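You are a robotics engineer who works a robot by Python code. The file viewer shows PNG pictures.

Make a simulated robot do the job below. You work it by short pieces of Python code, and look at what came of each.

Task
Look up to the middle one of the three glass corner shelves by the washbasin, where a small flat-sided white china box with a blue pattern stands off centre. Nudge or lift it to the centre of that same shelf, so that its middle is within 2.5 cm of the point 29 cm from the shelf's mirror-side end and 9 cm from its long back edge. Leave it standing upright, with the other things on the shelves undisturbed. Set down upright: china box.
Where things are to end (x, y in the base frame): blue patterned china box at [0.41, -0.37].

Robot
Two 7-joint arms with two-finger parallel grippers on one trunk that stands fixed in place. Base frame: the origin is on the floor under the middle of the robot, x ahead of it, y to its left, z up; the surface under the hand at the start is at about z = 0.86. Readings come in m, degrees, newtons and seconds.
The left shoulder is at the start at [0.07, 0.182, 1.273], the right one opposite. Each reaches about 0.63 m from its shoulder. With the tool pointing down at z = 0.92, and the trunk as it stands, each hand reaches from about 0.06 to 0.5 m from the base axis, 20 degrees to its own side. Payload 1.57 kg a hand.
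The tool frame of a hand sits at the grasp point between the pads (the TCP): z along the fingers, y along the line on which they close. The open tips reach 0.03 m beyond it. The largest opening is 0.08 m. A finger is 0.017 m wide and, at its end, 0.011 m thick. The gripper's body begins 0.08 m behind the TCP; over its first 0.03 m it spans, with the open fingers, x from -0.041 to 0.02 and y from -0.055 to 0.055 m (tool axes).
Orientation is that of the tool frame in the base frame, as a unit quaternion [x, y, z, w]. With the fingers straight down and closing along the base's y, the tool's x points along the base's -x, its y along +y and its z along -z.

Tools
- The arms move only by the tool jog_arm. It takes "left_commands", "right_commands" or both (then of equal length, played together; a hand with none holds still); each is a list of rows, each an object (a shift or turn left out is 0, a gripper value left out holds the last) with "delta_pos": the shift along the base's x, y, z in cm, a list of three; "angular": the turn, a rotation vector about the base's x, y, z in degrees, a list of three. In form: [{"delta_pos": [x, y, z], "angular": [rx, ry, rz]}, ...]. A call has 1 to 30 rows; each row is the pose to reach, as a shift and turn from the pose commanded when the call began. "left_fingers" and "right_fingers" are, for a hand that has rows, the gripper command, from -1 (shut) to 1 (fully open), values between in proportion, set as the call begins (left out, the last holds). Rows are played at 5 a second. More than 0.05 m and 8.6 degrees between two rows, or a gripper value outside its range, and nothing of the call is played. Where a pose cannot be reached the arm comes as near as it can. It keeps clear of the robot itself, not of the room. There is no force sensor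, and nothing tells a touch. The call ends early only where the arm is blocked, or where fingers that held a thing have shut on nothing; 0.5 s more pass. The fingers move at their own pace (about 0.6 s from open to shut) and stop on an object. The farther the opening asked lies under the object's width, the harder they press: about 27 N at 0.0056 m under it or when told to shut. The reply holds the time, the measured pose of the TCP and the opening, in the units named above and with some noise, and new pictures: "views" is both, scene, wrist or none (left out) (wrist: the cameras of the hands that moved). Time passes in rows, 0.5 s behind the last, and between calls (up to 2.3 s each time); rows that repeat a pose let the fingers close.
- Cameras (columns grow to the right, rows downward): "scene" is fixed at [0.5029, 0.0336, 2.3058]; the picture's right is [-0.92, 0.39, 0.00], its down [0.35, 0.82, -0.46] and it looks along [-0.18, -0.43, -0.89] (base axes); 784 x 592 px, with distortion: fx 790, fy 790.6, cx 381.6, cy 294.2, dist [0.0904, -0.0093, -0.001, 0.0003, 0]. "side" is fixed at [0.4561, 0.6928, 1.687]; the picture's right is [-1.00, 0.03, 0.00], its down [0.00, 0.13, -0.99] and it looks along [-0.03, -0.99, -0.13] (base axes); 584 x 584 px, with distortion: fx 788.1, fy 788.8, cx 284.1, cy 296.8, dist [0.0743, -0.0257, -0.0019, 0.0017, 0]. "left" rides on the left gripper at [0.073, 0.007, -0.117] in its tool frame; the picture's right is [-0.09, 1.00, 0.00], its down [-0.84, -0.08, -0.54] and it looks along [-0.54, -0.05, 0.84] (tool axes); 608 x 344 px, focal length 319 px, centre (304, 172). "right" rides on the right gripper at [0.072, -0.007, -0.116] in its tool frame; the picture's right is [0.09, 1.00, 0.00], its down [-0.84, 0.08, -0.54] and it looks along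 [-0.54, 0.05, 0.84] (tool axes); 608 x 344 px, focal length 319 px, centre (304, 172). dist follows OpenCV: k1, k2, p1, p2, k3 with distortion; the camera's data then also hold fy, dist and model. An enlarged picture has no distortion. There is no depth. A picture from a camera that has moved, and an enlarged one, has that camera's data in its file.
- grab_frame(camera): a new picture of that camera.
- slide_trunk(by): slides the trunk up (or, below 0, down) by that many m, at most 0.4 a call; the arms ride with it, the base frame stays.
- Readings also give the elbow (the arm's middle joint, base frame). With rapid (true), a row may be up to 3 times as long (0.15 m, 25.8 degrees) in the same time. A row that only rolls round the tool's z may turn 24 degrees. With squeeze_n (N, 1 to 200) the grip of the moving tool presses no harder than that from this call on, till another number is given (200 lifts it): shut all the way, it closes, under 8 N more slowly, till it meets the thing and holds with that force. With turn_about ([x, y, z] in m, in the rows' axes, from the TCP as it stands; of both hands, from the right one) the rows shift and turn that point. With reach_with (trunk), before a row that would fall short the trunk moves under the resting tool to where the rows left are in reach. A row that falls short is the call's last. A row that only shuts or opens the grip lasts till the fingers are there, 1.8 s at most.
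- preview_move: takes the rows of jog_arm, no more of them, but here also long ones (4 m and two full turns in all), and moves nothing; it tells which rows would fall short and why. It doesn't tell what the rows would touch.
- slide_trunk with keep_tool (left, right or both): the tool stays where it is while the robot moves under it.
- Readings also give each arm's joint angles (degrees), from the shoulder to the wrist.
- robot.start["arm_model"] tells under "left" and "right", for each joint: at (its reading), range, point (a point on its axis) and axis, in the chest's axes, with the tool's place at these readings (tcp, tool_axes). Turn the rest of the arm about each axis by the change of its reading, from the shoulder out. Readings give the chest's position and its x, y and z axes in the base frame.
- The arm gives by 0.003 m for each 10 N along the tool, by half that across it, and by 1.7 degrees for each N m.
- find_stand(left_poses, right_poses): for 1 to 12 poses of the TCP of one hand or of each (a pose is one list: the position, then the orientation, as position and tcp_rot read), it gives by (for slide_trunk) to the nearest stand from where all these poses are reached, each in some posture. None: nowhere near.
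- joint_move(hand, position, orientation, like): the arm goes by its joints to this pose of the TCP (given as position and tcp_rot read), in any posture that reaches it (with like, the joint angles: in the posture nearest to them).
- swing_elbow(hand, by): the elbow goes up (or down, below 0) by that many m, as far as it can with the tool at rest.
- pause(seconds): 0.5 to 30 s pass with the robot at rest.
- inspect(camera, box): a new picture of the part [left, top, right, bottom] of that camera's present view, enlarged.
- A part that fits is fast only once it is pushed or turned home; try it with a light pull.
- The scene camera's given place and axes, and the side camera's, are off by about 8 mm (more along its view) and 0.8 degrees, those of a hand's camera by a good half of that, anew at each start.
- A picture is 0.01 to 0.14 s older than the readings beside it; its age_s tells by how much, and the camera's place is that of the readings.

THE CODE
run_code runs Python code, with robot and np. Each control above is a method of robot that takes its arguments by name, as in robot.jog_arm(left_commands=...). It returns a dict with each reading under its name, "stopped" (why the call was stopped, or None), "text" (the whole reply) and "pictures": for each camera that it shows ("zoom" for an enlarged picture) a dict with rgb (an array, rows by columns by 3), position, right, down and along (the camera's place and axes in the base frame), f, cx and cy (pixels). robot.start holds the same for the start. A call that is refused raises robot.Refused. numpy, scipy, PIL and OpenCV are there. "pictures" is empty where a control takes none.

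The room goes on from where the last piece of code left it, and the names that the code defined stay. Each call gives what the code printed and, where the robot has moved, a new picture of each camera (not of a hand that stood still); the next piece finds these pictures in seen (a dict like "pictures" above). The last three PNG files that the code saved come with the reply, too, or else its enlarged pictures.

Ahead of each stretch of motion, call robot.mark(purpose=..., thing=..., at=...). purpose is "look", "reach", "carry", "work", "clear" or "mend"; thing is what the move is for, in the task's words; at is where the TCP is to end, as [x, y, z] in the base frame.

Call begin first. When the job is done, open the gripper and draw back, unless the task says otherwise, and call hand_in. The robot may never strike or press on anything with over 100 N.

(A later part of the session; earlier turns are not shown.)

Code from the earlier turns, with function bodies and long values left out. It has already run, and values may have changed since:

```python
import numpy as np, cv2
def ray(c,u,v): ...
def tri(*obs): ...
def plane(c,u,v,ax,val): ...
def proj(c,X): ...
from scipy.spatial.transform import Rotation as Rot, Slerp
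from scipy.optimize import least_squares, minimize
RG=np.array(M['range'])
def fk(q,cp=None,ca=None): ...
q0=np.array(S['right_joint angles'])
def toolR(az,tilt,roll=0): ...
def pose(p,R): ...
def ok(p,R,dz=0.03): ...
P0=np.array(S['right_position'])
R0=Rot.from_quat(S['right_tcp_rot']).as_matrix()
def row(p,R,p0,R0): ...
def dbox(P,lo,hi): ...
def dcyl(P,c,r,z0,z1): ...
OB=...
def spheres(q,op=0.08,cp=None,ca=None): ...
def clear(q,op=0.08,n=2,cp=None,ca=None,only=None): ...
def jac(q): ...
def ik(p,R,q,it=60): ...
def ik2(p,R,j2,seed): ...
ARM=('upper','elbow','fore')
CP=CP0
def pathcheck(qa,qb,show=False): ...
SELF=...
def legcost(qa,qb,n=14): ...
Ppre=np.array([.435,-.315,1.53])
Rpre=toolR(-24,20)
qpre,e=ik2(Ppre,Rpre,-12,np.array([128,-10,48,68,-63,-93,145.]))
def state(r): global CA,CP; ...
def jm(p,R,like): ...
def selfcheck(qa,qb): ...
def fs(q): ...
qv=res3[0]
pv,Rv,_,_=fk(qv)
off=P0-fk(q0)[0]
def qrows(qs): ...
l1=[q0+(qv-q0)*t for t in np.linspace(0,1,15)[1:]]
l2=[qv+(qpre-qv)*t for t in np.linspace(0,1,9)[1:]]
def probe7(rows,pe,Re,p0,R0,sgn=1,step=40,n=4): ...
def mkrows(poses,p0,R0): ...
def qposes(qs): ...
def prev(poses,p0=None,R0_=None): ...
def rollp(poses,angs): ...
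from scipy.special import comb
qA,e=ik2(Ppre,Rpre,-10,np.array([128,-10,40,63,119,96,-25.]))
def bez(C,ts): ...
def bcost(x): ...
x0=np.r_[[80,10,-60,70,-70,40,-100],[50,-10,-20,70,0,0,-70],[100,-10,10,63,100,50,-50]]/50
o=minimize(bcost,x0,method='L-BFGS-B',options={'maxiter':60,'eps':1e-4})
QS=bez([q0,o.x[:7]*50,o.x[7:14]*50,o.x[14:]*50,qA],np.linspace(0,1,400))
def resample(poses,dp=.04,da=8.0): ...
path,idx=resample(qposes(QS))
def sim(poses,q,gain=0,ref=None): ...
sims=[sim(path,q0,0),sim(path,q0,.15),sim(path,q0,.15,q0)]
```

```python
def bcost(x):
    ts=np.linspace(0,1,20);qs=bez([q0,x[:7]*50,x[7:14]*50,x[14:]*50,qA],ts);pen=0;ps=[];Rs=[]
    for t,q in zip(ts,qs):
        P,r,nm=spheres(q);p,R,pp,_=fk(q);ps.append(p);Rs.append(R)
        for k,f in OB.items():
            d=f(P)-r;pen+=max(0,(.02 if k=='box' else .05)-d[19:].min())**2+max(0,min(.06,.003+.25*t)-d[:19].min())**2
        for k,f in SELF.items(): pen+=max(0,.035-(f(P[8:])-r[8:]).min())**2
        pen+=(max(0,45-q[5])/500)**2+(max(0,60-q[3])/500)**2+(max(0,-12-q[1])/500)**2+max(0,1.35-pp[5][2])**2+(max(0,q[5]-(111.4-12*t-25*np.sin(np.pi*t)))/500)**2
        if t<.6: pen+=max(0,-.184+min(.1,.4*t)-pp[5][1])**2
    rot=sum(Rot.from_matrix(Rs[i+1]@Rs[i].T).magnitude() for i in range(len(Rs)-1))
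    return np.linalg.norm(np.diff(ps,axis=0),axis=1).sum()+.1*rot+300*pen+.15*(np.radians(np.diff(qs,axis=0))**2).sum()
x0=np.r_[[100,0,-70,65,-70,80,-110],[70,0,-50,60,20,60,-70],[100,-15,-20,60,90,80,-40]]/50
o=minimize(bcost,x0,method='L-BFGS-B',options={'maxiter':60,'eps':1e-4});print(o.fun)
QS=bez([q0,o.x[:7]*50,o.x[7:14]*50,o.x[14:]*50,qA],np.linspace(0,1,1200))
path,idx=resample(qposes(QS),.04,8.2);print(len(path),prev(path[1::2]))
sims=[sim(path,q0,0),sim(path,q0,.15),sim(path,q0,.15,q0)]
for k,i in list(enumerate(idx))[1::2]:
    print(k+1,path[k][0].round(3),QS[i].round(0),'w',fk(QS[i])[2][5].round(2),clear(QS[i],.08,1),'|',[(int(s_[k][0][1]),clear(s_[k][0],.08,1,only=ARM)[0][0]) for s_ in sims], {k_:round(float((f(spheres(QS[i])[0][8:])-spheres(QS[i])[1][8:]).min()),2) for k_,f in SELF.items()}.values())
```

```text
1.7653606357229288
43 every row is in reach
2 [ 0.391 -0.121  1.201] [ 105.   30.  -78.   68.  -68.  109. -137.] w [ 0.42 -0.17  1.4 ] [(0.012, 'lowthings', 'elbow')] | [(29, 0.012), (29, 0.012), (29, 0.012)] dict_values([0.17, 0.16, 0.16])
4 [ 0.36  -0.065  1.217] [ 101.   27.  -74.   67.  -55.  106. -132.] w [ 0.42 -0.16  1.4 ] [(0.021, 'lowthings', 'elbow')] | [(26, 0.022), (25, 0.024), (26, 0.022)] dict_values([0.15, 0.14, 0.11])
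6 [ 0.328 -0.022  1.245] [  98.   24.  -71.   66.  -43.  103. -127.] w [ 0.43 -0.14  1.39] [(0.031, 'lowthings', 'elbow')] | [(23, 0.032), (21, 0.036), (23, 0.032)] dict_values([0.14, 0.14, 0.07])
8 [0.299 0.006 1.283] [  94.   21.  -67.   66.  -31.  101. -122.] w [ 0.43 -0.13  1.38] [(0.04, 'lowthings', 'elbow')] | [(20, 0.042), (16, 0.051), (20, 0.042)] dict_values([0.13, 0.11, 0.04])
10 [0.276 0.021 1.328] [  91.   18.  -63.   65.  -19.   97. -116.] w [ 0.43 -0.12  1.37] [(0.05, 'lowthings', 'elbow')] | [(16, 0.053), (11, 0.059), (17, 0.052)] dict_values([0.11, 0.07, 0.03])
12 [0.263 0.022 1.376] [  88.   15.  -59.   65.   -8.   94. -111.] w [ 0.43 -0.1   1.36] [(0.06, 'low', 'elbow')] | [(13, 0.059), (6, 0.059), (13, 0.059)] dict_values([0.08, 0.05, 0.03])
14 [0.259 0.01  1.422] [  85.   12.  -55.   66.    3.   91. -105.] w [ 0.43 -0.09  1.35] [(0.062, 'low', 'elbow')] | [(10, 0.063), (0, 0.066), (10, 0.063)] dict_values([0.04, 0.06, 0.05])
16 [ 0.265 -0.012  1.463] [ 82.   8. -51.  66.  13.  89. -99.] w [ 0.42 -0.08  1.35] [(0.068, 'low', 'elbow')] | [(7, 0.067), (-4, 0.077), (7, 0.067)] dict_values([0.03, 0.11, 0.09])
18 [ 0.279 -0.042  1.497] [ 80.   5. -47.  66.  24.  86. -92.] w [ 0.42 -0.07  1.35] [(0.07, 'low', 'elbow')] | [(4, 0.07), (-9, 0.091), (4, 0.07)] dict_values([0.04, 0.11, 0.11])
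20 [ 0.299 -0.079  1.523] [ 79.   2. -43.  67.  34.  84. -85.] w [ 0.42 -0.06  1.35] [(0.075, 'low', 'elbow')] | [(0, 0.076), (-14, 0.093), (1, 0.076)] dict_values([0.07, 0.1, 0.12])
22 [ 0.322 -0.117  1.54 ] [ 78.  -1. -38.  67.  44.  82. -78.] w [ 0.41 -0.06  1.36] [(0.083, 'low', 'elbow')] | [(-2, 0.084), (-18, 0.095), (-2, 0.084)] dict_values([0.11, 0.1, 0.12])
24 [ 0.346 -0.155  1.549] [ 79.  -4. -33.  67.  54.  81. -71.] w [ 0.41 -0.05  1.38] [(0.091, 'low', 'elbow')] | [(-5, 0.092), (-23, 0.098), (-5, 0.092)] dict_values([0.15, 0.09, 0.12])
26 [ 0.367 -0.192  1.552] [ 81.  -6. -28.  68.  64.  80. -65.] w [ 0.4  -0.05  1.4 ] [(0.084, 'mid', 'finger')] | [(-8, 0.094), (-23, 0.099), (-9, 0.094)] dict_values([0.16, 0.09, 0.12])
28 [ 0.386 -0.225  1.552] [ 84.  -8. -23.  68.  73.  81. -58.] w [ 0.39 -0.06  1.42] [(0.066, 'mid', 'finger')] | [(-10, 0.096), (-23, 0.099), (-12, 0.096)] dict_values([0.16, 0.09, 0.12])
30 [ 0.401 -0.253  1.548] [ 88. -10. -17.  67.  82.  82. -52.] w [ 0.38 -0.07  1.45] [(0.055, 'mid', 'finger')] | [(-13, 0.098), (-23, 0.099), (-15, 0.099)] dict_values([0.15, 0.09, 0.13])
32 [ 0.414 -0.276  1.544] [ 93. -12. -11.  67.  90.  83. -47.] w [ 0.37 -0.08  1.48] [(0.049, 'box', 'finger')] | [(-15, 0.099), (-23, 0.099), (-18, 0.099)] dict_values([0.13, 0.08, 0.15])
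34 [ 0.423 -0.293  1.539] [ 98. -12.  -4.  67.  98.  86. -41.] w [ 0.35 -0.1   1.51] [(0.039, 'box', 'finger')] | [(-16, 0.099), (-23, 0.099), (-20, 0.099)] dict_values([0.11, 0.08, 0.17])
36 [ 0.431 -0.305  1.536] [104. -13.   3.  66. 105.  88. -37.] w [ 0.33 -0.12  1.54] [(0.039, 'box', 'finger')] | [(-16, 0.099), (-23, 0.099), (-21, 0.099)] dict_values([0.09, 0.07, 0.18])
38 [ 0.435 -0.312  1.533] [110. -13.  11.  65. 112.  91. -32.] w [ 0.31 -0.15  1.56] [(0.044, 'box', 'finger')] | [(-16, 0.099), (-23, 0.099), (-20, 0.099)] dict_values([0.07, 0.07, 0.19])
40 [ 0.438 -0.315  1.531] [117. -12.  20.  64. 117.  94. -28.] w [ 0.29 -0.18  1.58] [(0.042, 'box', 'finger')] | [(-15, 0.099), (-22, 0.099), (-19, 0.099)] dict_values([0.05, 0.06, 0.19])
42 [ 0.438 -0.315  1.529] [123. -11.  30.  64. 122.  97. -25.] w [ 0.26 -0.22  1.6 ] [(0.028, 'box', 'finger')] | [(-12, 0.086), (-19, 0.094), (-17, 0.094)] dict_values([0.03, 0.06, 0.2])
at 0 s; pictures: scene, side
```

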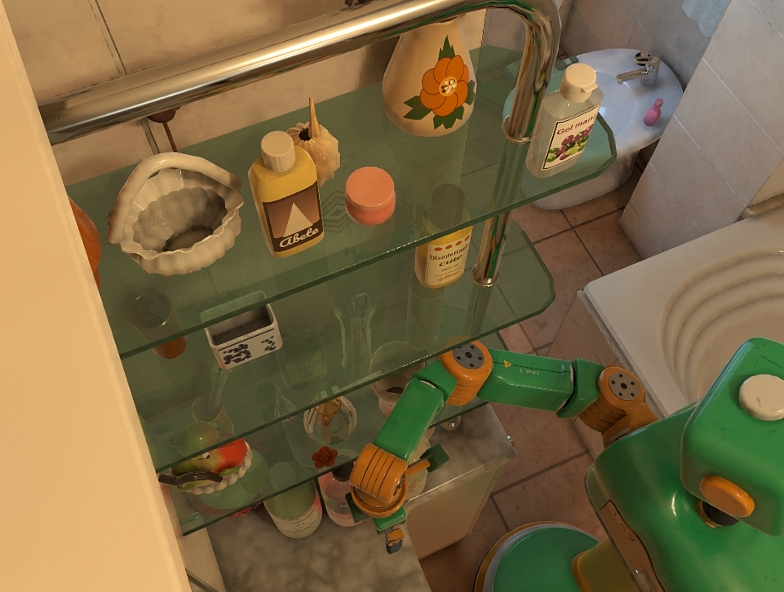

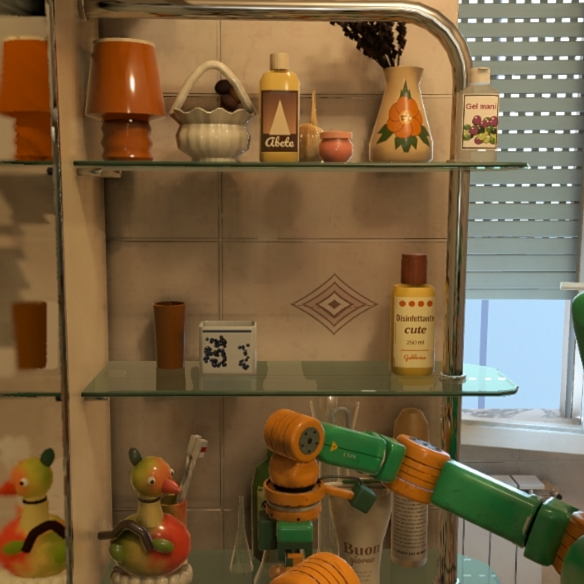

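```python
def bcost(x):
    ts=np.linspace(0,1,20);qs=bez([q0,x[:7]*50,x[7:14]*50,x[14:]*50,qA],ts);pen=0;ps=[];Rs=[]
    for t,q in zip(ts,qs):
        P,r,nm=spheres(q);p,R,pp,_=fk(q);ps.append(p);Rs.append(R)
        for k,f in OB.items():
            d=f(P)-r;pen+=max(0,(.02 if k=='box' else .05)-d[19:].min())**2+max(0,min(.06,.003+.25*t)-d[:19].min())**2
        pen+=max(0,.045-(SELF['left'](P[8:])-r[8:]).min())**2+max(0,.39-p[0])**2
        pen+=(max(0,42-q[5])/500)**2+(max(0,60-q[3])/500)**2+(max(0,-12-q[1])/500)**2+max(0,1.33-pp[5][2])**2+(max(0,q[5]-(111.4-12*t-25*np.sin(np.pi*t)))/500)**2
        if t<.6: pen+=max(0,-.184+min(.08,.3*t)-pp[5][1])**2
    rot=sum(Rot.from_matrix(Rs[i+1]@Rs[i].T).magnitude() for i in range(len(Rs)-1))
    return np.linalg.norm(np.diff(ps,axis=0),axis=1).sum()+.2*rot+300*pen+.15*(np.radians(np.diff(qs,axis=0))**2).sum()
x0=np.r_[[95,15,-70,65,-70,60,-110],[70,0,-40,60,20,0,-70],[100,-15,-10,60,100,50,-40]]/50
o=minimize(bcost,x0,method='L-BFGS-B',options={'maxiter':60,'eps':1e-4});print(o.fun)
QS=bez([q0,o.x[:7]*50,o.x[7:14]*50,o.x[14:]*50,qA],np.linspace(0,1,1200))
path,idx=resample(qposes(QS),.04,8.2);print(len(path),prev(path[1::2]),prev(path[:30]))
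sims=[sim(path,q0,0),sim(path,q0,.15),sim(path,q0,.15,q0)]
for k,i in list(enumerate(idx))[1::2]:
    print(k+1,path[k][0].round(3),QS[i].round(0),'w',fk(QS[i])[2][5].round(2),clear(QS[i],.08,1),'|',[(int(s_[k][0][1]),clear(s_[k][0],.08,1,only=ARM)[0][0]) for s_ in sims], [round(float((f(spheres(QS[i])[0][8:])-spheres(QS[i])[1][8:]).min()),2) for k_,f in SELF.items()])
```

```text
2.732756143917809
51 every row is in reach every row is in reach
2 [ 0.415 -0.122  1.203] [ 104.   31.  -77.   67.  -72.  104. -137.] w [ 0.42 -0.18  1.41] [(0.009, 'lowthings', 'elbow')] | [(30, 0.009), (30, 0.009), (30, 0.009)] [0.17, 0.16, 0.16]
4 [ 0.409 -0.068  1.219] [ 101.   29.  -73.   64.  -62.   98. -133.] w [ 0.43 -0.18  1.4 ] [(0.014, 'lowthings', 'elbow')] | [(28, 0.015), (27, 0.016), (28, 0.015)] [0.17, 0.16, 0.11]
6 [ 0.401 -0.023  1.248] [  97.   27.  -68.   62.  -53.   92. -129.] w [ 0.43 -0.17  1.39] [(0.02, 'lowthings', 'elbow')] | [(26, 0.021), (24, 0.023), (26, 0.021)] [0.16, 0.15, 0.07]
8 [0.392 0.011 1.287] [  94.   25.  -63.   61.  -44.   86. -124.] w [ 0.44 -0.17  1.38] [(0.026, 'lowthings', 'elbow')] | [(23, 0.027), (21, 0.032), (23, 0.027)] [0.16, 0.15, 0.04]
10 [0.387 0.031 1.329] [  91.   22.  -59.   59.  -35.   81. -120.] w [ 0.44 -0.17  1.37] [(0.032, 'lowthings', 'elbow')] | [(21, 0.034), (18, 0.04), (21, 0.034)] [0.15, 0.14, 0.03]
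12 [0.384 0.038 1.375] [  88.   20.  -54.   58.  -26.   76. -116.] w [ 0.45 -0.16  1.36] [(0.038, 'lowthings', 'elbow')] | [(18, 0.041), (15, 0.05), (18, 0.041)] [0.16, 0.14, 0.03]
14 [0.386 0.032 1.419] [  85.   18.  -50.   58.  -17.   72. -112.] w [ 0.45 -0.16  1.36] [(0.045, 'lowthings', 'elbow')] | [(16, 0.049), (11, 0.049), (16, 0.049)] [0.16, 0.13, 0.04]
16 [0.391 0.017 1.457] [  82.   15.  -46.   57.   -8.   68. -108.] w [ 0.45 -0.15  1.35] [(0.048, 'low', 'elbow')] | [(13, 0.05), (8, 0.048), (13, 0.05)] [0.15, 0.13, 0.06]
18 [ 0.399 -0.005  1.488] [  80.   13.  -42.   57.    1.   64. -103.] w [ 0.45 -0.14  1.34] [(0.05, 'low', 'elbow')] | [(10, 0.048), (4, 0.051), (10, 0.048)] [0.16, 0.12, 0.09]
20 [ 0.409 -0.034  1.513] [ 78.  10. -37.  58.  10.  61. -99.] w [ 0.45 -0.14  1.34] [(0.048, 'low', 'elbow')] | [(7, 0.049), (0, 0.057), (7, 0.049)] [0.17, 0.12, 0.14]
22 [ 0.419 -0.065  1.53 ] [ 76.   7. -33.  59.  19.  59. -95.] w [ 0.45 -0.13  1.33] [(0.049, 'low', 'elbow')] | [(4, 0.052), (-3, 0.067), (3, 0.053)] [0.18, 0.11, 0.15]
24 [ 0.427 -0.095  1.54 ] [ 74.   5. -30.  60.  28.  57. -90.] w [ 0.45 -0.12  1.33] [(0.053, 'low', 'elbow')] | [(0, 0.059), (-7, 0.079), (0, 0.06)] [0.19, 0.1, 0.16]
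26 [ 0.433 -0.126  1.545] [ 73.   2. -26.  62.  37.  57. -86.] w [ 0.44 -0.11  1.34] [(0.059, 'low', 'elbow')] | [(-3, 0.068), (-12, 0.091), (-3, 0.069)] [0.21, 0.1, 0.17]
28 [ 0.435 -0.154  1.547] [ 73.  -1. -23.  64.  45.  57. -81.] w [ 0.43 -0.1   1.35] [(0.067, 'low', 'elbow')] | [(-7, 0.08), (-17, 0.094), (-7, 0.081)] [0.21, 0.09, 0.16]
30 [ 0.433 -0.18   1.547] [ 73.  -4. -20.  67.  54.  58. -77.] w [ 0.42 -0.09  1.36] [(0.076, 'low', 'elbow')] | [(-11, 0.092), (-22, 0.096), (-11, 0.092)] [0.2, 0.09, 0.15]
32 [ 0.428 -0.203  1.546] [ 74.  -7. -18.  70.  62.  61. -73.] w [ 0.41 -0.08  1.38] [(0.069, 'mid', 'finger')] | [(-15, 0.094), (-23, 0.097), (-14, 0.094)] [0.19, 0.09, 0.15]
34 [ 0.421 -0.223  1.544] [ 76.  -9. -16.  73.  70.  65. -70.] w [ 0.4  -0.08  1.4 ] [(0.057, 'mid', 'finger')] | [(-20, 0.097), (-23, 0.098), (-18, 0.096)] [0.18, 0.08, 0.14]
36 [ 0.414 -0.24   1.542] [ 79. -11. -15.  76.  78.  70. -66.] w [ 0.38 -0.07  1.42] [(0.051, 'mid', 'finger')] | [(-23, 0.099), (-23, 0.099), (-21, 0.098)] [0.16, 0.08, 0.13]
38 [ 0.413 -0.253  1.544] [ 85. -12. -13.  77.  88.  76. -62.] w [ 0.36 -0.07  1.45] [(0.051, 'mid', 'finger')] | [(-23, 0.099), (-23, 0.099), (-23, 0.099)] [0.13, 0.08, 0.13]
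40 [ 0.425 -0.271  1.548] [ 93. -12. -10.  73. 100.  82. -57.] w [ 0.34 -0.09  1.49] [(0.054, 'box', 'finger')] | [(-23, 0.099), (-23, 0.099), (-23, 0.099)] [0.12, 0.08, 0.15]
42 [ 0.444 -0.297  1.548] [102. -10.  -3.  66. 110.  85. -51.] w [ 0.34 -0.12  1.53] [(0.039, 'box', 'finger')] | [(-21, 0.099), (-23, 0.099), (-21, 0.099)] [0.1, 0.08, 0.19]
44 [ 0.455 -0.316  1.543] [109.  -9.   5.  61. 117.  87. -45.] w [ 0.33 -0.15  1.56] [(0.033, 'box', 'finger')] | [(-18, 0.099), (-22, 0.099), (-19, 0.099)] [0.08, 0.07, 0.2]
46 [ 0.456 -0.324  1.538] [114.  -8.  14.  60. 121.  89. -38.] w [ 0.31 -0.18  1.58] [(0.037, 'box', 'finger')] | [(-16, 0.099), (-21, 0.099), (-17, 0.099)] [0.06, 0.07, 0.21]
48 [ 0.452 -0.324  1.534] [119.  -9.  22.  60. 123.  92. -32.] w [ 0.29 -0.2   1.59] [(0.034, 'box', 'finger')] | [(-15, 0.094), (-19, 0.099), (-16, 0.098)] [0.05, 0.07, 0.21]
50 [ 0.443 -0.319  1.531] [124.  -9.  31.  62. 123.  96. -26.] w [ 0.27 -0.22  1.6 ] [(0.024, 'box', 'finger')] | [(-14, 0.088), (-19, 0.089), (-16, 0.089)] [0.03, 0.07, 0.21]
at 0 s; pictures: scene, side
```

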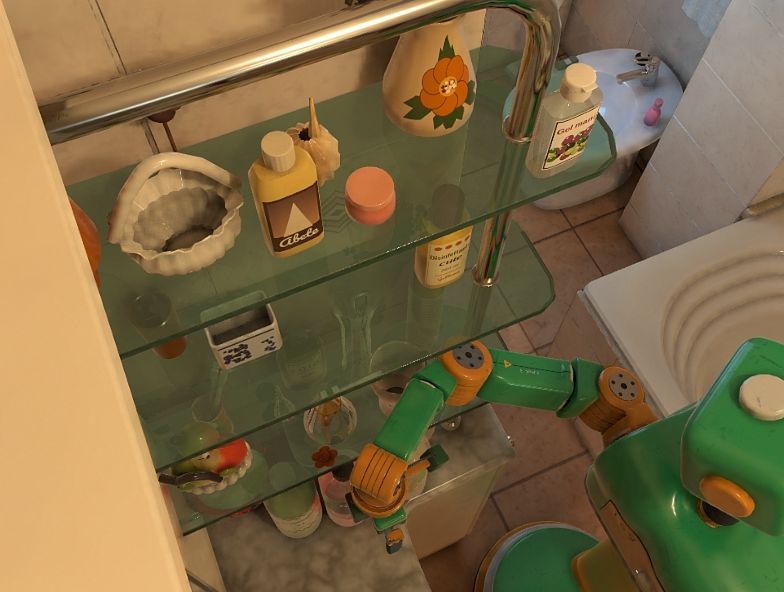

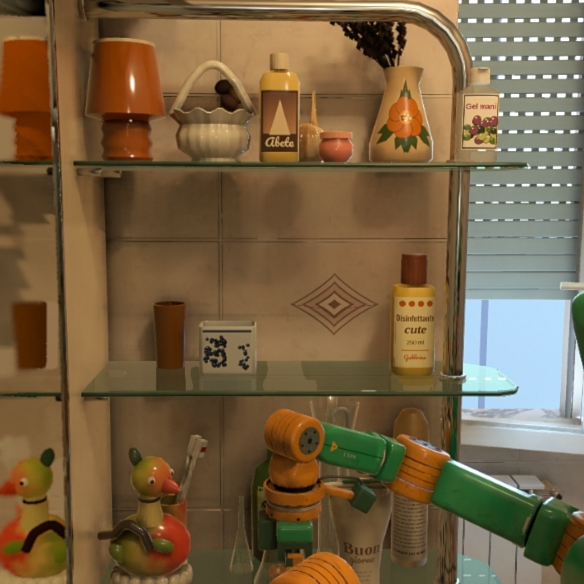

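```python
def bcost(x):
    ts=np.linspace(0,1,20);qs=bez([q0,x[:7]*50,x[7:14]*50,x[14:]*50,qA],ts);pen=0;ps=[];Rs=[]
    for t,q in zip(ts,qs):
        P,r,nm=spheres(q);p,R,pp,_=fk(q);ps.append(p);Rs.append(R)
        for k,f in OB.items():
            d=f(P)-r;pen+=max(0,(.02 if k=='box' else .05)-d[19:].min())**2+max(0,min(.06,.003+.25*t)-d[:19].min())**2
        pen+=max(0,.04-(SELF['left'](P[8:])-r[8:]).min())**2+max(0,.33-p[0])**2
        pen+=(max(0,45-q[5])/500)**2+(max(0,60-q[3])/500)**2+(max(0,-12-q[1])/500)**2+max(0,1.35-pp[5][2])**2+(max(0,q[5]-(111.4-12*t-25*np.sin(np.pi*t)))/500)**2
        if t<.6: pen+=max(0,-.184+min(.09,.35*t)-pp[5][1])**2
    rot=sum(Rot.from_matrix(Rs[i+1]@Rs[i].T).magnitude() for i in range(len(Rs)-1))
    return np.linalg.norm(np.diff(ps,axis=0),axis=1).sum()+.1*rot+300*pen+.3*(np.radians(np.diff(qs,axis=0))**2).sum()
x0=np.r_[[100,0,-70,65,-70,80,-110],[70,0,-50,60,20,50,-70],[100,-15,-20,60,90,70,-40]]/50
o=minimize(bcost,x0,method='L-BFGS-B',options={'maxiter':60,'eps':1e-4});print(o.fun)
QS=bez([q0,o.x[:7]*50,o.x[7:14]*50,o.x[14:]*50,qA],np.linspace(0,1,3000))
path,idx=resample(qposes(QS),.04,8.3);txt=prev(path[:26]);print(len(path),prev(path[1::2]),txt)
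sims=[sim(path,q0,0),sim(path,q0,.15),sim(path,q0,.15,q0)]
mins=[];selfm=[]
for k,i in enumerate(idx):
    sf=[round(float((f(spheres(QS[i])[0][8:])-spheres(QS[i])[1][8:]).min()),3) for k_,f in SELF.items()]
    mins.append(min(clear(s_[k][0],.08,1)[0][0] for s_ in sims));selfm.append(min(sf))
    if k%2: print(k+1,path[k][0].round(3),QS[i].round(0),clear(QS[i],.08,1),mins[-1],sf)
if txt=='every row is in reach' and min(mins[:26])>=.004 and min(mins[8:26])>.03 and min(selfm[:26])>.025:
    robot.mark(purpose='reach',thing='blue patterned china box',at=[0.461,-0.377,1.50])
    r=robot.jog_arm(right_commands=mkrows(path[:26],P0,R0));q,p,R=state(r);print(r['text'][:300],path[25][0],np.degrees(Rot.from_matrix(R@path[25][1].T).magnitude()),[s_[25][0].round(0) for s_ in sims])
```

```text
2.1365086429234887
47 every row is in reach every row is in reach
2 [ 0.405 -0.122  1.202] [ 104.   31.  -78.   66.  -70.  106. -139.] [(0.01, 'lowthings', 'elbow')] 0.01 [0.173, 0.157, 0.164]
4 [ 0.389 -0.067  1.218] [ 101.   28.  -74.   64.  -59.  102. -137.] [(0.017, 'lowthings', 'elbow')] 0.018 [0.169, 0.154, 0.109]
6 [ 0.371 -0.021  1.248] [  97.   26.  -69.   62.  -47.   97. -135.] [(0.025, 'lowthings', 'elbow')] 0.026 [0.159, 0.149, 0.066]
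8 [0.354 0.012 1.288] [  94.   23.  -65.   61.  -36.   93. -133.] [(0.033, 'lowthings', 'elbow')] 0.035 [0.15, 0.144, 0.039]
10 [0.339 0.03  1.335] [  91.   20.  -61.   59.  -26.   89. -130.] [(0.042, 'lowthings', 'elbow')] 0.045 [0.144, 0.138, 0.028]
12 [0.33  0.035 1.384] [  88.   17.  -56.   58.  -15.   86. -127.] [(0.051, 'lowthings', 'elbow')] 0.056 [0.139, 0.127, 0.031]
14 [0.326 0.025 1.431] [  85.   14.  -52.   58.   -5.   82. -123.] [(0.058, 'low', 'elbow')] 0.059 [0.101, 0.125, 0.053]
16 [0.328 0.005 1.473] [  83.   11.  -48.   58.    5.   79. -119.] [(0.063, 'low', 'elbow')] 0.061 [0.09, 0.119, 0.076]
18 [ 0.334 -0.024  1.506] [  81.    7.  -43.   59.   15.   77. -114.] [(0.066, 'low', 'elbow')] 0.066 [0.093, 0.112, 0.117]
20 [ 0.343 -0.058  1.531] [  79.    4.  -39.   60.   24.   75. -109.] [(0.07, 'low', 'elbow')] 0.073 [0.101, 0.105, 0.128]
22 [ 0.353 -0.093  1.547] [  78.    0.  -35.   61.   34.   74. -103.] [(0.077, 'low', 'elbow')] 0.082 [0.114, 0.099, 0.139]
24 [ 0.364 -0.128  1.556] [ 78.  -3. -31.  62.  42.  73. -97.] [(0.085, 'low', 'elbow')] 0.092 [0.138, 0.094, 0.132]
26 [ 0.374 -0.161  1.56 ] [ 79.  -6. -27.  63.  51.  74. -91.] [(0.093, 'low', 'upper')] 0.094 [0.166, 0.09, 0.126]
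28 [ 0.383 -0.191  1.56 ] [ 81.  -8. -23.  64.  59.  74. -84.] [(0.093, 'mid', 'finger')] 0.093 [0.167, 0.088, 0.123]
30 [ 0.392 -0.219  1.559] [ 84. -10. -19.  65.  68.  76. -77.] [(0.075, 'mid', 'finger')] 0.075 [0.164, 0.086, 0.123]
32 [ 0.402 -0.244  1.556] [ 88. -12. -15.  65.  76.  78. -70.] [(0.062, 'mid', 'finger')] 0.062 [0.149, 0.084, 0.128]
34 [ 0.412 -0.267  1.552] [ 92. -13. -11.  64.  85.  81. -63.] [(0.054, 'mid', 'finger')] 0.054 [0.134, 0.082, 0.14]
36 [ 0.422 -0.286  1.547] [ 98. -13.  -6.  63.  93.  84. -56.] [(0.041, 'box', 'finger')] 0.041 [0.116, 0.078, 0.16]
38 [ 0.431 -0.302  1.542] [103. -12.  -0.  62. 101.  87. -49.] [(0.033, 'box', 'finger')] 0.033 [0.096, 0.073, 0.184]
40 [ 0.437 -0.312  1.537] [109. -12.   7.  61. 108.  89. -43.] [(0.035, 'box', 'finger')] 0.035 [0.077, 0.068, 0.189]
42 [ 0.441 -0.317  1.533] [114. -11.  14.  60. 114.  92. -37.] [(0.043, 'box', 'finger')] 0.043 [0.059, 0.065, 0.194]
44 [ 0.442 -0.317  1.531] [119. -11.  22.  61. 119.  95. -32.] [(0.037, 'box', 'finger')] 0.037 [0.043, 0.064, 0.2]
46 [ 0.439 -0.315  1.529] [124. -10.  30.  62. 122.  97. -26.] [(0.026, 'box', 'finger')] 0.026 [0.031, 0.066, 0.206]
t 6.4 stopped None p [ 0.3742 -0.1602  1.5606] az/tilt [-114.9  -59.5] open 0.0799 q [ 76.9  -9.2 -20.1  64.6  42.8  69.8 -87.4] elbow [0.2837, -0.1405, 1.2445] chest [ 3.2000e-03 -2.0000e-04  1.2732e+00] fkerr [-0.0069 -0.0003  0.0012]
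time_s: 6.4
left_position: [0.4189, 0.1844, 1.2007]
left_tcp_rot: [-0.001, 1.0, -0.001, -0.001]
left_opening: 0.0803
left_joint angles: [108.5, 32.9, -83.6, 68.8, 99.1, -110.7, 38.6]
left_elbow: [0.2552, 0.2818, 1.3371]
right_position: [0.3742, -0.1602, 1.5606]
right_tcp_rot: [0.263, -0.013, -0.362, [ 0.37382117 -0.16072441  1.55985963] 0.3953113537261256 [array([ 77., -11., -17.,  63.,  40.,  69., -86.]), array([ 75., -23.,   3.,  63.,  15.,  63., -73.]), array([ 77., -12., -16.,  63.,  38.,  68., -85.])]
at 6 s; pictures: scene, right, side
```

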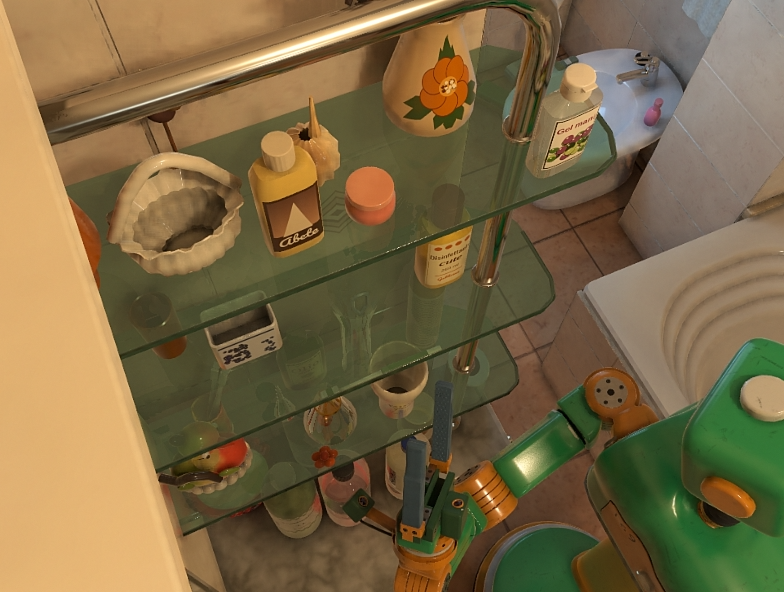

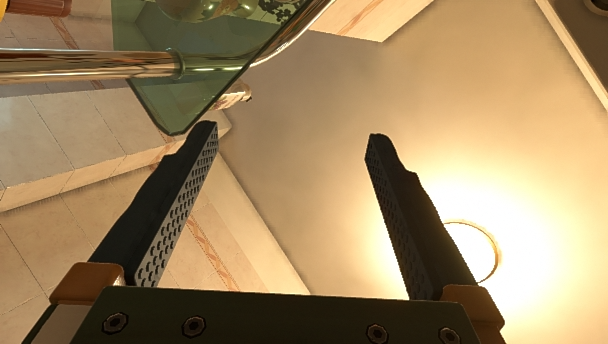

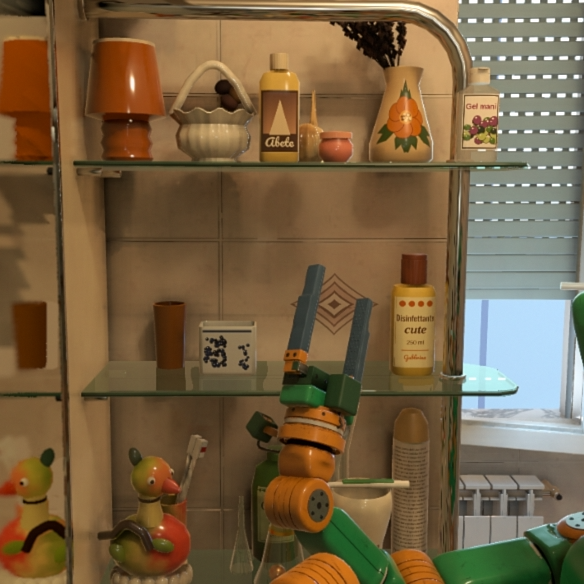

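```python
pA,RA=p.copy(),R.copy()
k1=robot.inspect(camera='side',box=[270,250,400,380])['pictures']['zoom']
k2=robot.inspect(camera='scene',box=[360,370,500,476])['pictures']['zoom']
for s in (-1,1):
    X=pA+RA@[0,s*.045,.03];print(s,X.round(4),proj(k1,X).round(0),proj(k2,X).round(0))
rest=path[26:];print(prev(rest,*path[25]))
off=p-fk(q)[0]
for (qq,e) in sim(rest,q,0)[::4]: print(qq.round(0),round(e,3),clear(qq,.08,2))
```

```text
-1 [ 0.339  -0.201   1.5648] [422. 225.] [457. 105.]
1 [ 0.3966 -0.1471  1.608 ] [212.  77.] [291. 432.]
every row is in reach
[ 77. -11. -18.  66.  47.  69. -85.] 0.0 [(0.096, 'low', 'upper'), (0.1, 'mid', 'cam')]
[ 83. -17.  -8.  67.  62.  71. -72.] 0.0 [(0.068, 'mid', 'finger'), (0.1, 'low', 'upper')]
[ 94. -20.   4.  66.  77.  74. -59.] 0.0 [(0.051, 'mid', 'finger'), (0.053, 'box', 'finger')]
[107. -21.  18.  63.  91.  79. -49.] 0.0 [(0.034, 'box', 'finger'), (0.051, 'mid', 'finger')]
[120. -18.  32.  62. 103.  86. -38.] 0.0 [(0.047, 'box', 'finger'), (0.054, 'mid', 'finger')]
[130. -15.  45.  65. 113.  94. -27.] 0.0 [(0.026, 'box', 'finger'), (0.04, 'top', 'cam')]
at 6 s; pictures: scene, side, 354_zoom.png, 355_zoom.png
```

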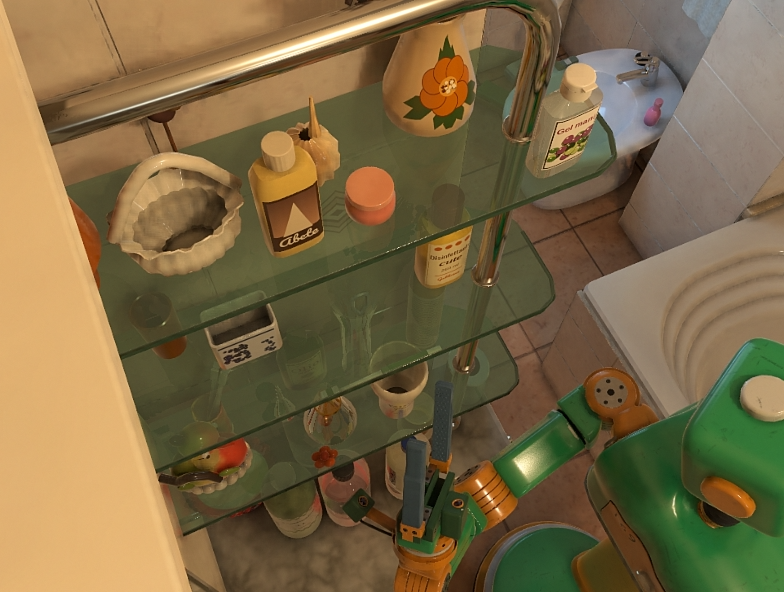

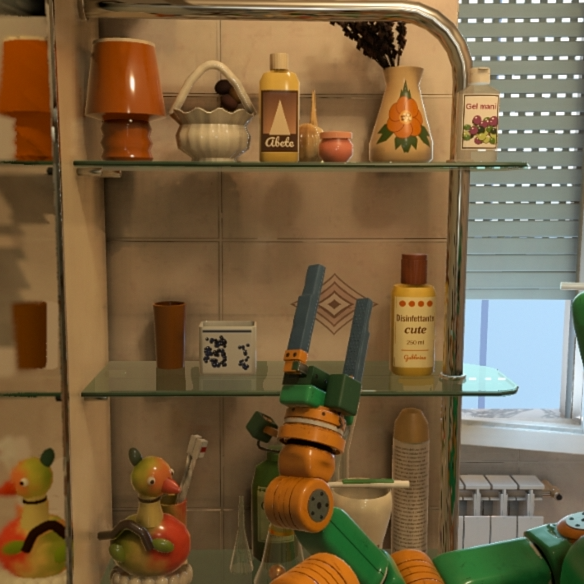

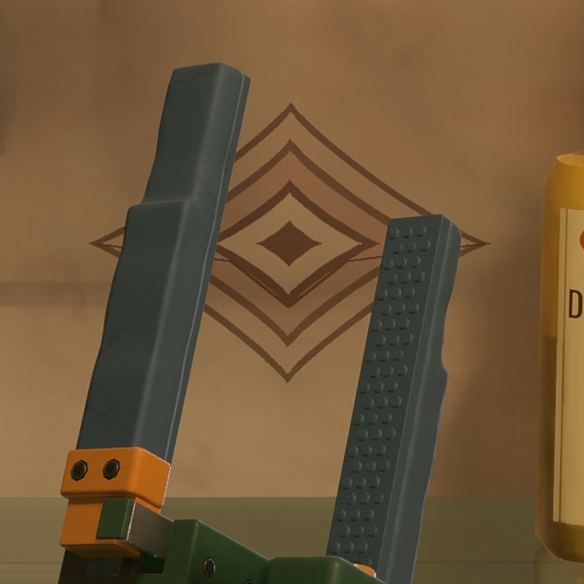

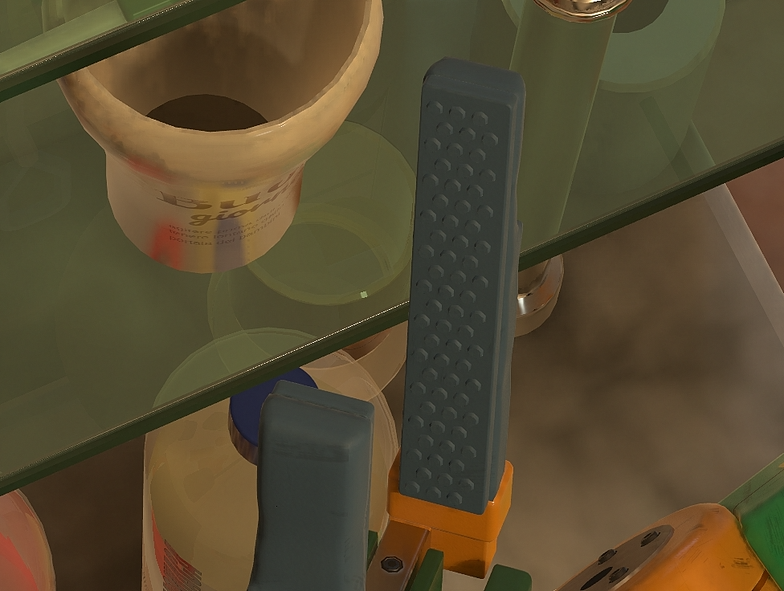

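```python
robot.mark(purpose='reach',thing='blue patterned china box',at=[0.461,-0.377,1.50])
rest=path[26:-1]+[(Ppre,Rpre)]
r=robot.jog_arm(right_commands=mkrows(rest,*path[25]));q,p,R=state(r);cmd=rest[-1];off=p-fk(q)[0];print(clear(q,.08,4))
```

```text
t 11.7 stopped None p [ 0.4344 -0.3155  1.5299] az/tilt [-23.8  20.1] open 0.0799 q [127.1 -10.5  36.4  63.8 121.8  98.5 -24.5] elbow [0.2367, -0.1548, 1.4195] chest [ 3.3000e-03 -6.0000e-04  1.2727e+00] fkerr [-0.0053  0.0001  0.0021]
[(0.028, 'box', 'finger'), (0.037, 'top', 'cam'), (0.065, 'bottle', 'carr'), (0.075, 'mid', 'finger')]
at 12 s; pictures: scene, right, side
```

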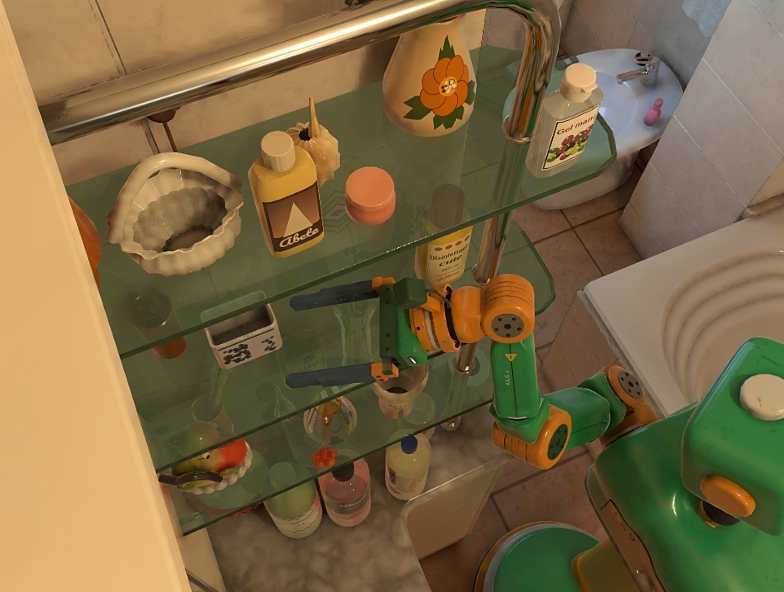

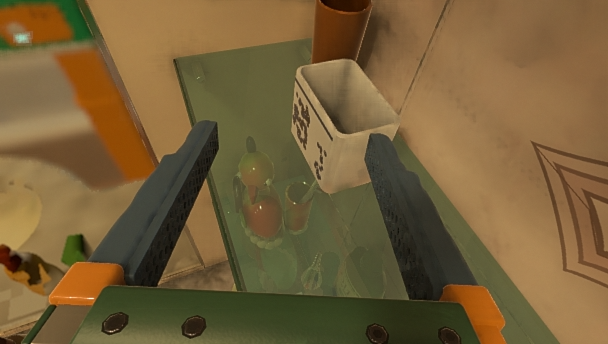

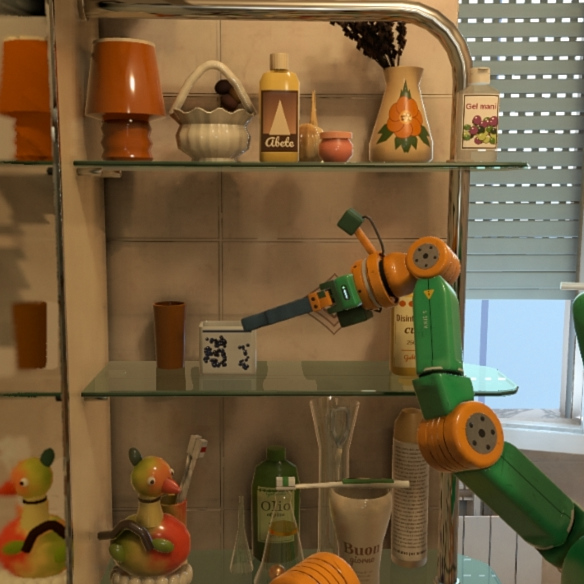

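```python
w0=seen['right']
w1=robot.inspect(camera='right',box=[160,20,440,200])['pictures']['zoom']
m1=robot.inspect(camera='scene',box=[195,255,435,405])['pictures']['zoom']
m2=robot.inspect(camera='side',box=[180,250,330,400])['pictures']['zoom']
for s in (-1,1):
    X=p+R@[0,s*.045,.03];print(s,X.round(4),'scene',proj(m1,X).round(0),'side',proj(m2,X).round(0),'wrist inner top corner',proj(w1,p+R@[.0085,s*.04,.03]).round(0))
for X in ([.5345,-.3584,1.503],[.4689,-.3596,1.5025],[.469,-.3605,1.444],[.4643,-.4075,1.5076],[.6811,-.278,1.44],[.682,-.458,1.44]): print(X,proj(w1,X).round(0))
```

```text
-1 [ 0.4783 -0.2857  1.5195] scene [294. 469.] side [250. 301.] wrist inner top corner [163. 180.]
1 [ 0.442  -0.3681  1.5197] scene [312. 220.] side [359. 260.] wrist inner top corner [470. 206.]
[0.5345, -0.3584, 1.503] [314.  93.]
[0.4689, -0.3596, 1.5025] [396. 218.]
[0.469, -0.3605, 1.444] [368. 321.]
[0.4643, -0.4075, 1.5076] [536. 185.]
[0.6811, -0.278, 1.44] [64. 56.]
[0.682, -0.458, 1.44] [363.  16.]
at 12 s; pictures: 360_zoom.png, 361_zoom.png, 362_zoom.png
```

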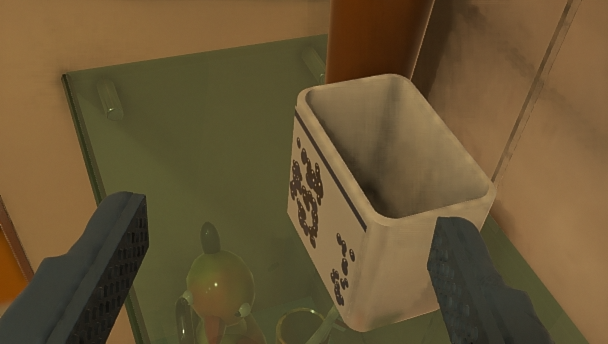

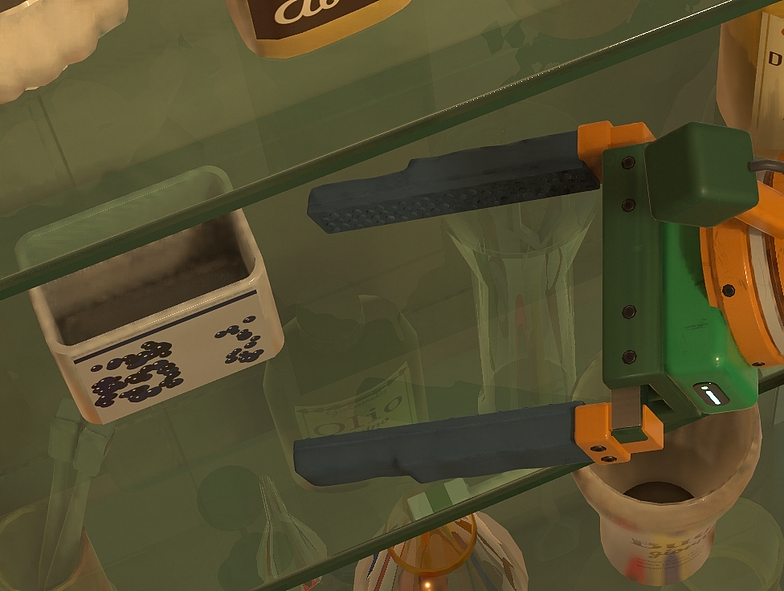

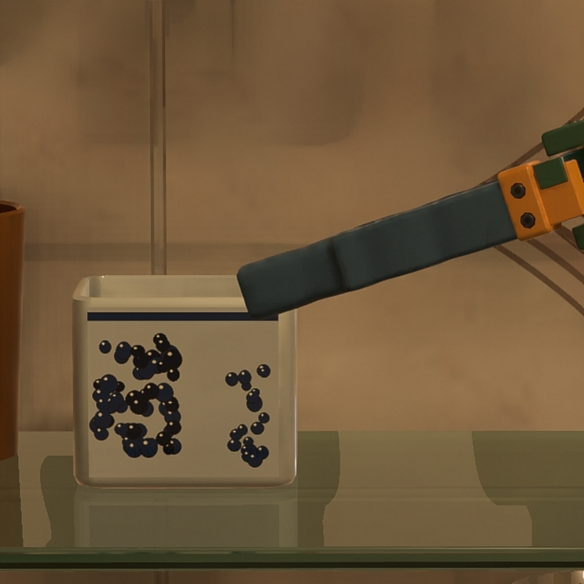

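```python
print('tip tri',tri((m1,295,460),(m2,243,292)),p+R@[0,-.045,.03])
def camfix(c,x,R):
    c=dict(c);dR=Rot.from_rotvec(R@x[3:6]).as_matrix();c['position']=c['position']+R@x[:3]
    for k in ('right','down','along'): c[k]=dR@c[k]
    return c
fing=[([.0085,-.04,.03],(146,194)),([-.0085,-.04,.03],(149,241)),([.0085,.04,.03],(438,216)),([-.0085,.04,.03],(428,264))]
wp=[([.5345,-.3584,1.503],(295,107)),([.4689,-.3596,1.5025],(367,227)),([.469,-.3605,1.444],(343,318)),([.535,-.3593,1.4447],(287,210))]
def f(x):
    c=camfix(w1,x,R);e=[(proj(c,p+R@X)-uv)/2 for X,uv in fing]+[(proj(c,np.array(X)+x[6:9])-uv)/3 for X,uv in wp]
    return np.r_[np.ravel(e),x[:3]/.005,x[3:6]/.008,(x[6:9]-[-.001,.001,-.003])/.003]
s=least_squares(f,np.zeros(9));xc=s.x;print(xc.round(4),s.fun.round(1))
wc=camfix(w1,xc,R);zs=1.4406+xc[8]
print('shelf FL',plane(wc,65,74,2,zs),'front',plane(wc,139,342,2,zs),'end',plane(wc,325,35,2,zs),'back',plane(wc,492,219,2,zs),plane(wc,590,342,2,zs))
print('rim',[plane(wc,u,v,2,1.5076+xc[8]) for u,v in ((305,89),(393,73),(410,82),(492,180),(486,196),(388,222),(370,212))])
def grasp(c,az,tilt=20,ins=-.011,lat=-.0055,z=1.486):
    R=toolR(az,tilt);h=np.r_[R[:2,2],0];h/=np.linalg.norm(h);n=np.array([-h[1],h[0],0])
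    return np.r_[c,z]+ins*h+lat*n-.03*R[:,2],R
Cb=np.array([.5014,-.384])+xc[6:8]
for az in (-19,-21,-23):
    G=grasp(Cb,az);qq,e=ik(G[0]-off,G[1],q);print(az,G[0].round(4),qq.round(0),clear(qq,.08,5,cp=CP+off))
```

```text
tip tri (array([ 0.4787, -0.2874,  1.522 ]), [0.0018, 0.0018]) [ 0.47830713 -0.28569806  1.5194593 ]
[ 0.0068  0.0054 -0.0064 -0.0028 -0.0042 -0.0002  0.0025  0.0002 -0.0034] [ 0.2 -2.2  0.4  1.9  0.2 -1.  -0.8  1.3 -0.6 -0.3  0.  -0.5  0.9  1.3
 -0.2 -0.   1.4  1.1 -1.3 -0.3 -0.5 -0.   1.2 -0.3 -0.1]
shelf FL [ 0.6739 -0.2802  1.4372] front [ 0.491  -0.2799  1.4372] end [ 0.6761 -0.4375  1.4372] back [ 0.5057 -0.455   1.4372] [ 0.4304 -0.4571  1.4372]
rim [array([ 0.5399, -0.3639,  1.5042]), array([ 0.5407, -0.4029,  1.5042]), array([ 0.5334, -0.407 ,  1.5042]), array([ 0.4738, -0.4086,  1.5042]), array([ 0.4675, -0.4022,  1.5042]), array([ 0.4667, -0.3638,  1.5042]), array([ 0.4725, -0.3601,  1.5042])]
-19 [ 0.465  -0.3762  1.4963] [123.  -0.  44.  62. 130.  92. -34.] [(0.004, 'box', 'finger'), (0.016, 'bottle', 'wrist'), (0.018, 'mid', 'fore'), (0.038, 'pole', 'wrist'), (0.05, 'lowthings', 'finger')]
-21 [ 0.4653 -0.3749  1.4963] [123.  -2.  43.  63. 129.  92. -32.] [(0.003, 'box', 'finger'), (0.022, 'mid', 'fore'), (0.023, 'bottle', 'wrist'), (0.044, 'pole', 'wrist'), (0.05, 'lowthings', 'finger')]
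-23 [ 0.4656 -0.3735  1.4963] [122.  -2.  42.  63. 128.  91. -31.] [(0.003, 'box', 'finger'), (0.026, 'mid', 'fore'), (0.031, 'bottle', 'wrist'), (0.05, 'lowthings', 'finger'), (0.051, 'pole', 'wrist')]
at 12 s; pictures: none, as the robot has not moved
```

```python
from scipy.interpolate import CubicSpline
OB['mid']=lambda P:dbox(P,[.12,-.46,1.428],[.7,-.279,1.438])
OB['box']=lambda P:dbox(P,[.469,-.4025,1.44],[.535,-.3645,1.498])-.006
Cb=np.array([.502,-.3835]);Ct=np.array([.407,-.367])
def curve(keys,n):
    K=np.array(keys,float);ts=np.linspace(0,1,n+1)[1:];V=bez(list(K),ts)
    return [(v[:3],toolR(v[3],v[4])) for v in V]
for tilt in (20,24):
    G=grasp(Cb,-21,tilt,z=1.482);T=grasp(Ct,-29,tilt,z=1.482,lat=-.003)
    gz=G[1][:,2]
    app=curve([[*Ppre,-24,20],[*(G[0]-.035*gz+[0,0,.005]),-27,tilt],[*(G[0]-.02*gz),-23,tilt],[*G[0],-21,tilt]],8)
    car=curve([[*G[0],-21,tilt],[*(G[0]+[0,.004,.018]),-23,tilt],[*(T[0]+[0,.004,.018]),-29,tilt],[*T[0],-29,tilt]],10)
    print(tilt,prev(app+car,*cmd))
    for k,(qq,e) in enumerate(sim(app+car,q,0)):
        pp,RR=(app+car)[k];q2,_=ik2(pp-off,RR,qq[1]+4,qq)
        print(k,pp.round(3),qq.round(0),round(e,3),clear(qq,.08 if k<8 else .06,3,cp=CP+off),clear(q2,.08,1,cp=CP+off,only=ARM)[0][0])
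```

```text
20 every row is in reach
0 [ 0.435 -0.331  1.523] [126.  -9.  37.  66. 122.  98. -26.] 0.0 [(0.024, 'box', 'finger'), (0.046, 'top', 'cam'), (0.06, 'bottle', 'body')] 0.058
1 [ 0.436 -0.344  1.516] [124.  -8.  38.  67. 123.  97. -28.] 0.0 [(0.02, 'box', 'finger'), (0.052, 'bottle', 'body'), (0.052, 'top', 'cam')] 0.049
2 [ 0.438 -0.353  1.511] [124.  -7.  38.  68. 124.  96. -30.] 0.0 [(0.017, 'box', 'finger'), (0.046, 'bottle', 'flange'), (0.051, 'mid', 'fore')] 0.041
3 [ 0.442 -0.36   1.506] [123.  -6.  39.  68. 125.  96. -31.] 0.0 [(0.014, 'box', 'finger'), (0.039, 'bottle', 'flange'), (0.044, 'mid', 'fore')] 0.034
4 [ 0.446 -0.365  1.502] [122.  -5.  40.  68. 126.  95. -32.] 0.0 [(0.011, 'box', 'finger'), (0.034, 'bottle', 'flange'), (0.038, 'mid', 'fore')] 0.028
5 [ 0.451 -0.369  1.498] [122.  -4.  41.  68. 127.  94. -33.] 0.0 [(0.009, 'box', 'finger'), (0.029, 'bottle', 'flange'), (0.033, 'mid', 'fore')] 0.022
6 [ 0.457 -0.372  1.495] [122.  -3.  42.  67. 128.  93. -33.] 0.0 [(0.007, 'box', 'finger'), (0.026, 'bottle', 'flange'), (0.028, 'mid', 'fore')] 0.017
7 [ 0.463 -0.375  1.492] [121.  -2.  43.  65. 129.  92. -34.] 0.0 [(0.008, 'box', 'finger'), (0.022, 'bottle', 'wrist'), (0.024, 'mid', 'fore')] 0.013
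8 [ 0.461 -0.373  1.497] [122.  -2.  42.  64. 128.  93. -32.] 0.0 [(-0.003, 'box', 'finger'), (0.027, 'bottle', 'wrist'), (0.027, 'mid', 'fore')] 0.016
9 [ 0.454 -0.37   1.501] [123.  -3.  41.  65. 127.  94. -32.] 0.0 [(-0.002, 'box', 'finger'), (0.03, 'bottle', 'flange'), (0.032, 'mid', 'fore')] 0.021
10 [ 0.444 -0.367  1.504] [123.  -4.  40.  68. 126.  95. -32.] 0.0 [(0.007, 'box', 'finger'), (0.032, 'bottle', 'flange'), (0.038, 'mid', 'fore')] 0.027
11 [ 0.431 -0.363  1.505] [123.  -6.  39.  71. 124.  98. -33.] 0.0 [(0.011, 'box', 'finger'), (0.032, 'bottle', 'flange'), (0.038, 'pole', 'wrist')] 0.033
12 [ 0.417 -0.36   1.506] [123.  -7.  38.  75. 123. 100. -35.] 0.0 [(0.018, 'box', 'finger'), (0.028, 'bottle', 'body'), (0.037, 'pole', 'wrist')] 0.039
13 [ 0.404 -0.356  1.505] [123.  -8.  36.  79. 121. 102. -36.] 0.0 [(0.025, 'bottle', 'body'), (0.029, 'box', 'finger'), (0.039, 'pole', 'wrist')] 0.044
14 [ 0.391 -0.353  1.504] [123.  -9.  35.  82. 119. 105. -38.] 0.0 [(0.023, 'bottle', 'carr'), (0.039, 'box', 'finger'), (0.04, 'pole', 'flange')] 0.046
15 [ 0.381 -0.351  1.501] [122. -10.  34.  86. 118. 106. -39.] 0.0 [(0.017, 'bottle', 'carr'), (0.04, 'pole', 'flange'), (0.046, 'mid', 'finger')] 0.049
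16 [ 0.374 -0.35   1.497] [122. -11.  33.  89. 117. 108. -41.] 0.0 [(0.014, 'bottle', 'carr'), (0.038, 'pole', 'flange'), (0.043, 'mid', 'finger')] 0.051
17 [ 0.371 -0.351  1.492] [121. -11.  33.  91. 117. 108. -42.] 0.0 [(0.012, 'bottle', 'carr'), (0.037, 'pole', 'flange'), (0.038, 'mid', 'finger')] 0.05
24 every row is in reach
0 [ 0.435 -0.331  1.524] [127.  -8.  37.  62. 122.  98. -25.] 0.0 [(0.024, 'box', 'finger'), (0.042, 'top', 'cam'), (0.06, 'bottle', 'body')] 0.054
1 [ 0.437 -0.344  1.519] [127.  -6.  38.  61. 122.  98. -26.] 0.0 [(0.02, 'box', 'finger'), (0.046, 'top', 'cam'), (0.053, 'bottle', 'body')] 0.046
2 [ 0.439 -0.353  1.514] [127.  -4.  39.  59. 123.  97. -26.] 0.0 [(0.016, 'box', 'finger'), (0.048, 'bottle', 'body'), (0.05, 'top', 'cam')] 0.04
3 [ 0.443 -0.361  1.509] [127.  -3.  39.  58. 123.  96. -27.] 0.0 [(0.013, 'box', 'finger'), (0.042, 'bottle', 'flange'), (0.045, 'mid', 'fore')] 0.033
4 [ 0.447 -0.366  1.505] [127.  -2.  40.  58. 124.  96. -28.] 0.0 [(0.011, 'box', 'finger'), (0.038, 'bottle', 'flange'), (0.04, 'mid', 'fore')] 0.027
5 [ 0.452 -0.37   1.501] [126.  -1.  41.  57. 125.  95. -28.] 0.0 [(0.008, 'box', 'finger'), (0.034, 'bottle', 'flange'), (0.035, 'mid', 'fore')] 0.022
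6 [ 0.458 -0.372  1.497] [126.   0.  42.  56. 126.  94. -29.] 0.0 [(0.007, 'box', 'finger'), (0.03, 'mid', 'fore'), (0.031, 'bottle', 'flange')] 0.017
7 [ 0.464 -0.375  1.494] [126.   1.  43.  54. 127.  93. -29.] 0.0 [(0.008, 'box', 'finger'), (0.026, 'mid', 'fore'), (0.027, 'bottle', 'wrist')] 0.013
8 [ 0.462 -0.373  1.499] [127.   1.  42.  53. 126.  93. -28.] 0.0 [(-0.003, 'box', 'finger'), (0.029, 'mid', 'fore'), (0.032, 'bottle', 'wrist')] 0.016
9 [ 0.455 -0.37   1.503] [127.  -0.  41.  54. 125.  94. -27.] 0.0 [(-0.002, 'box', 'finger'), (0.033, 'mid', 'fore'), (0.034, 'bottle', 'flange')] 0.021
10 [ 0.444 -0.367  1.506] [127.  -1.  40.  57. 124.  96. -28.] 0.0 [(0.007, 'box', 'finger'), (0.035, 'bottle', 'flange'), (0.039, 'mid', 'fore')] 0.027
11 [ 0.432 -0.364  1.507] [127.  -3.  39.  61. 123.  99. -29.] 0.0 [(0.011, 'box', 'finger'), (0.035, 'bottle', 'flange'), (0.039, 'pole', 'wrist')] 0.033
12 [ 0.418 -0.36   1.508] [127.  -5.  38.  66. 121. 101. -31.] 0.0 [(0.018, 'box', 'finger'), (0.029, 'bottle', 'body'), (0.038, 'pole', 'wrist')] 0.039
13 [ 0.404 -0.357  1.507] [126.  -6.  36.  70. 119. 104. -32.] 0.0 [(0.025, 'bottle', 'body'), (0.028, 'box', 'finger'), (0.038, 'pole', 'wrist')] 0.043
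14 [ 0.392 -0.354  1.506] [126.  -7.  35.  74. 118. 106. -34.] 0.0 [(0.024, 'bottle', 'body'), (0.039, 'box', 'finger'), (0.04, 'pole', 'wrist')] 0.045
15 [ 0.382 -0.352  1.503] [126.  -8.  34.  78. 117. 108. -36.] 0.0 [(0.018, 'bottle', 'carr'), (0.04, 'pole', 'flange'), (0.047, 'mid', 'finger')] 0.047
16 [ 0.375 -0.351  1.499] [125.  -9.  33.  81. 116. 109. -38.] 0.0 [(0.014, 'bottle', 'carr'), (0.039, 'pole', 'flange'), (0.043, 'mid', 'finger')] 0.048
17 [ 0.372 -0.351  1.494] [124.  -9.  33.  83. 115. 110. -39.] 0.0 [(0.013, 'bottle', 'carr'), (0.037, 'pole', 'flange'), (0.038, 'mid', 'finger')] 0.048
at 12 s; pictures: scene, side
```

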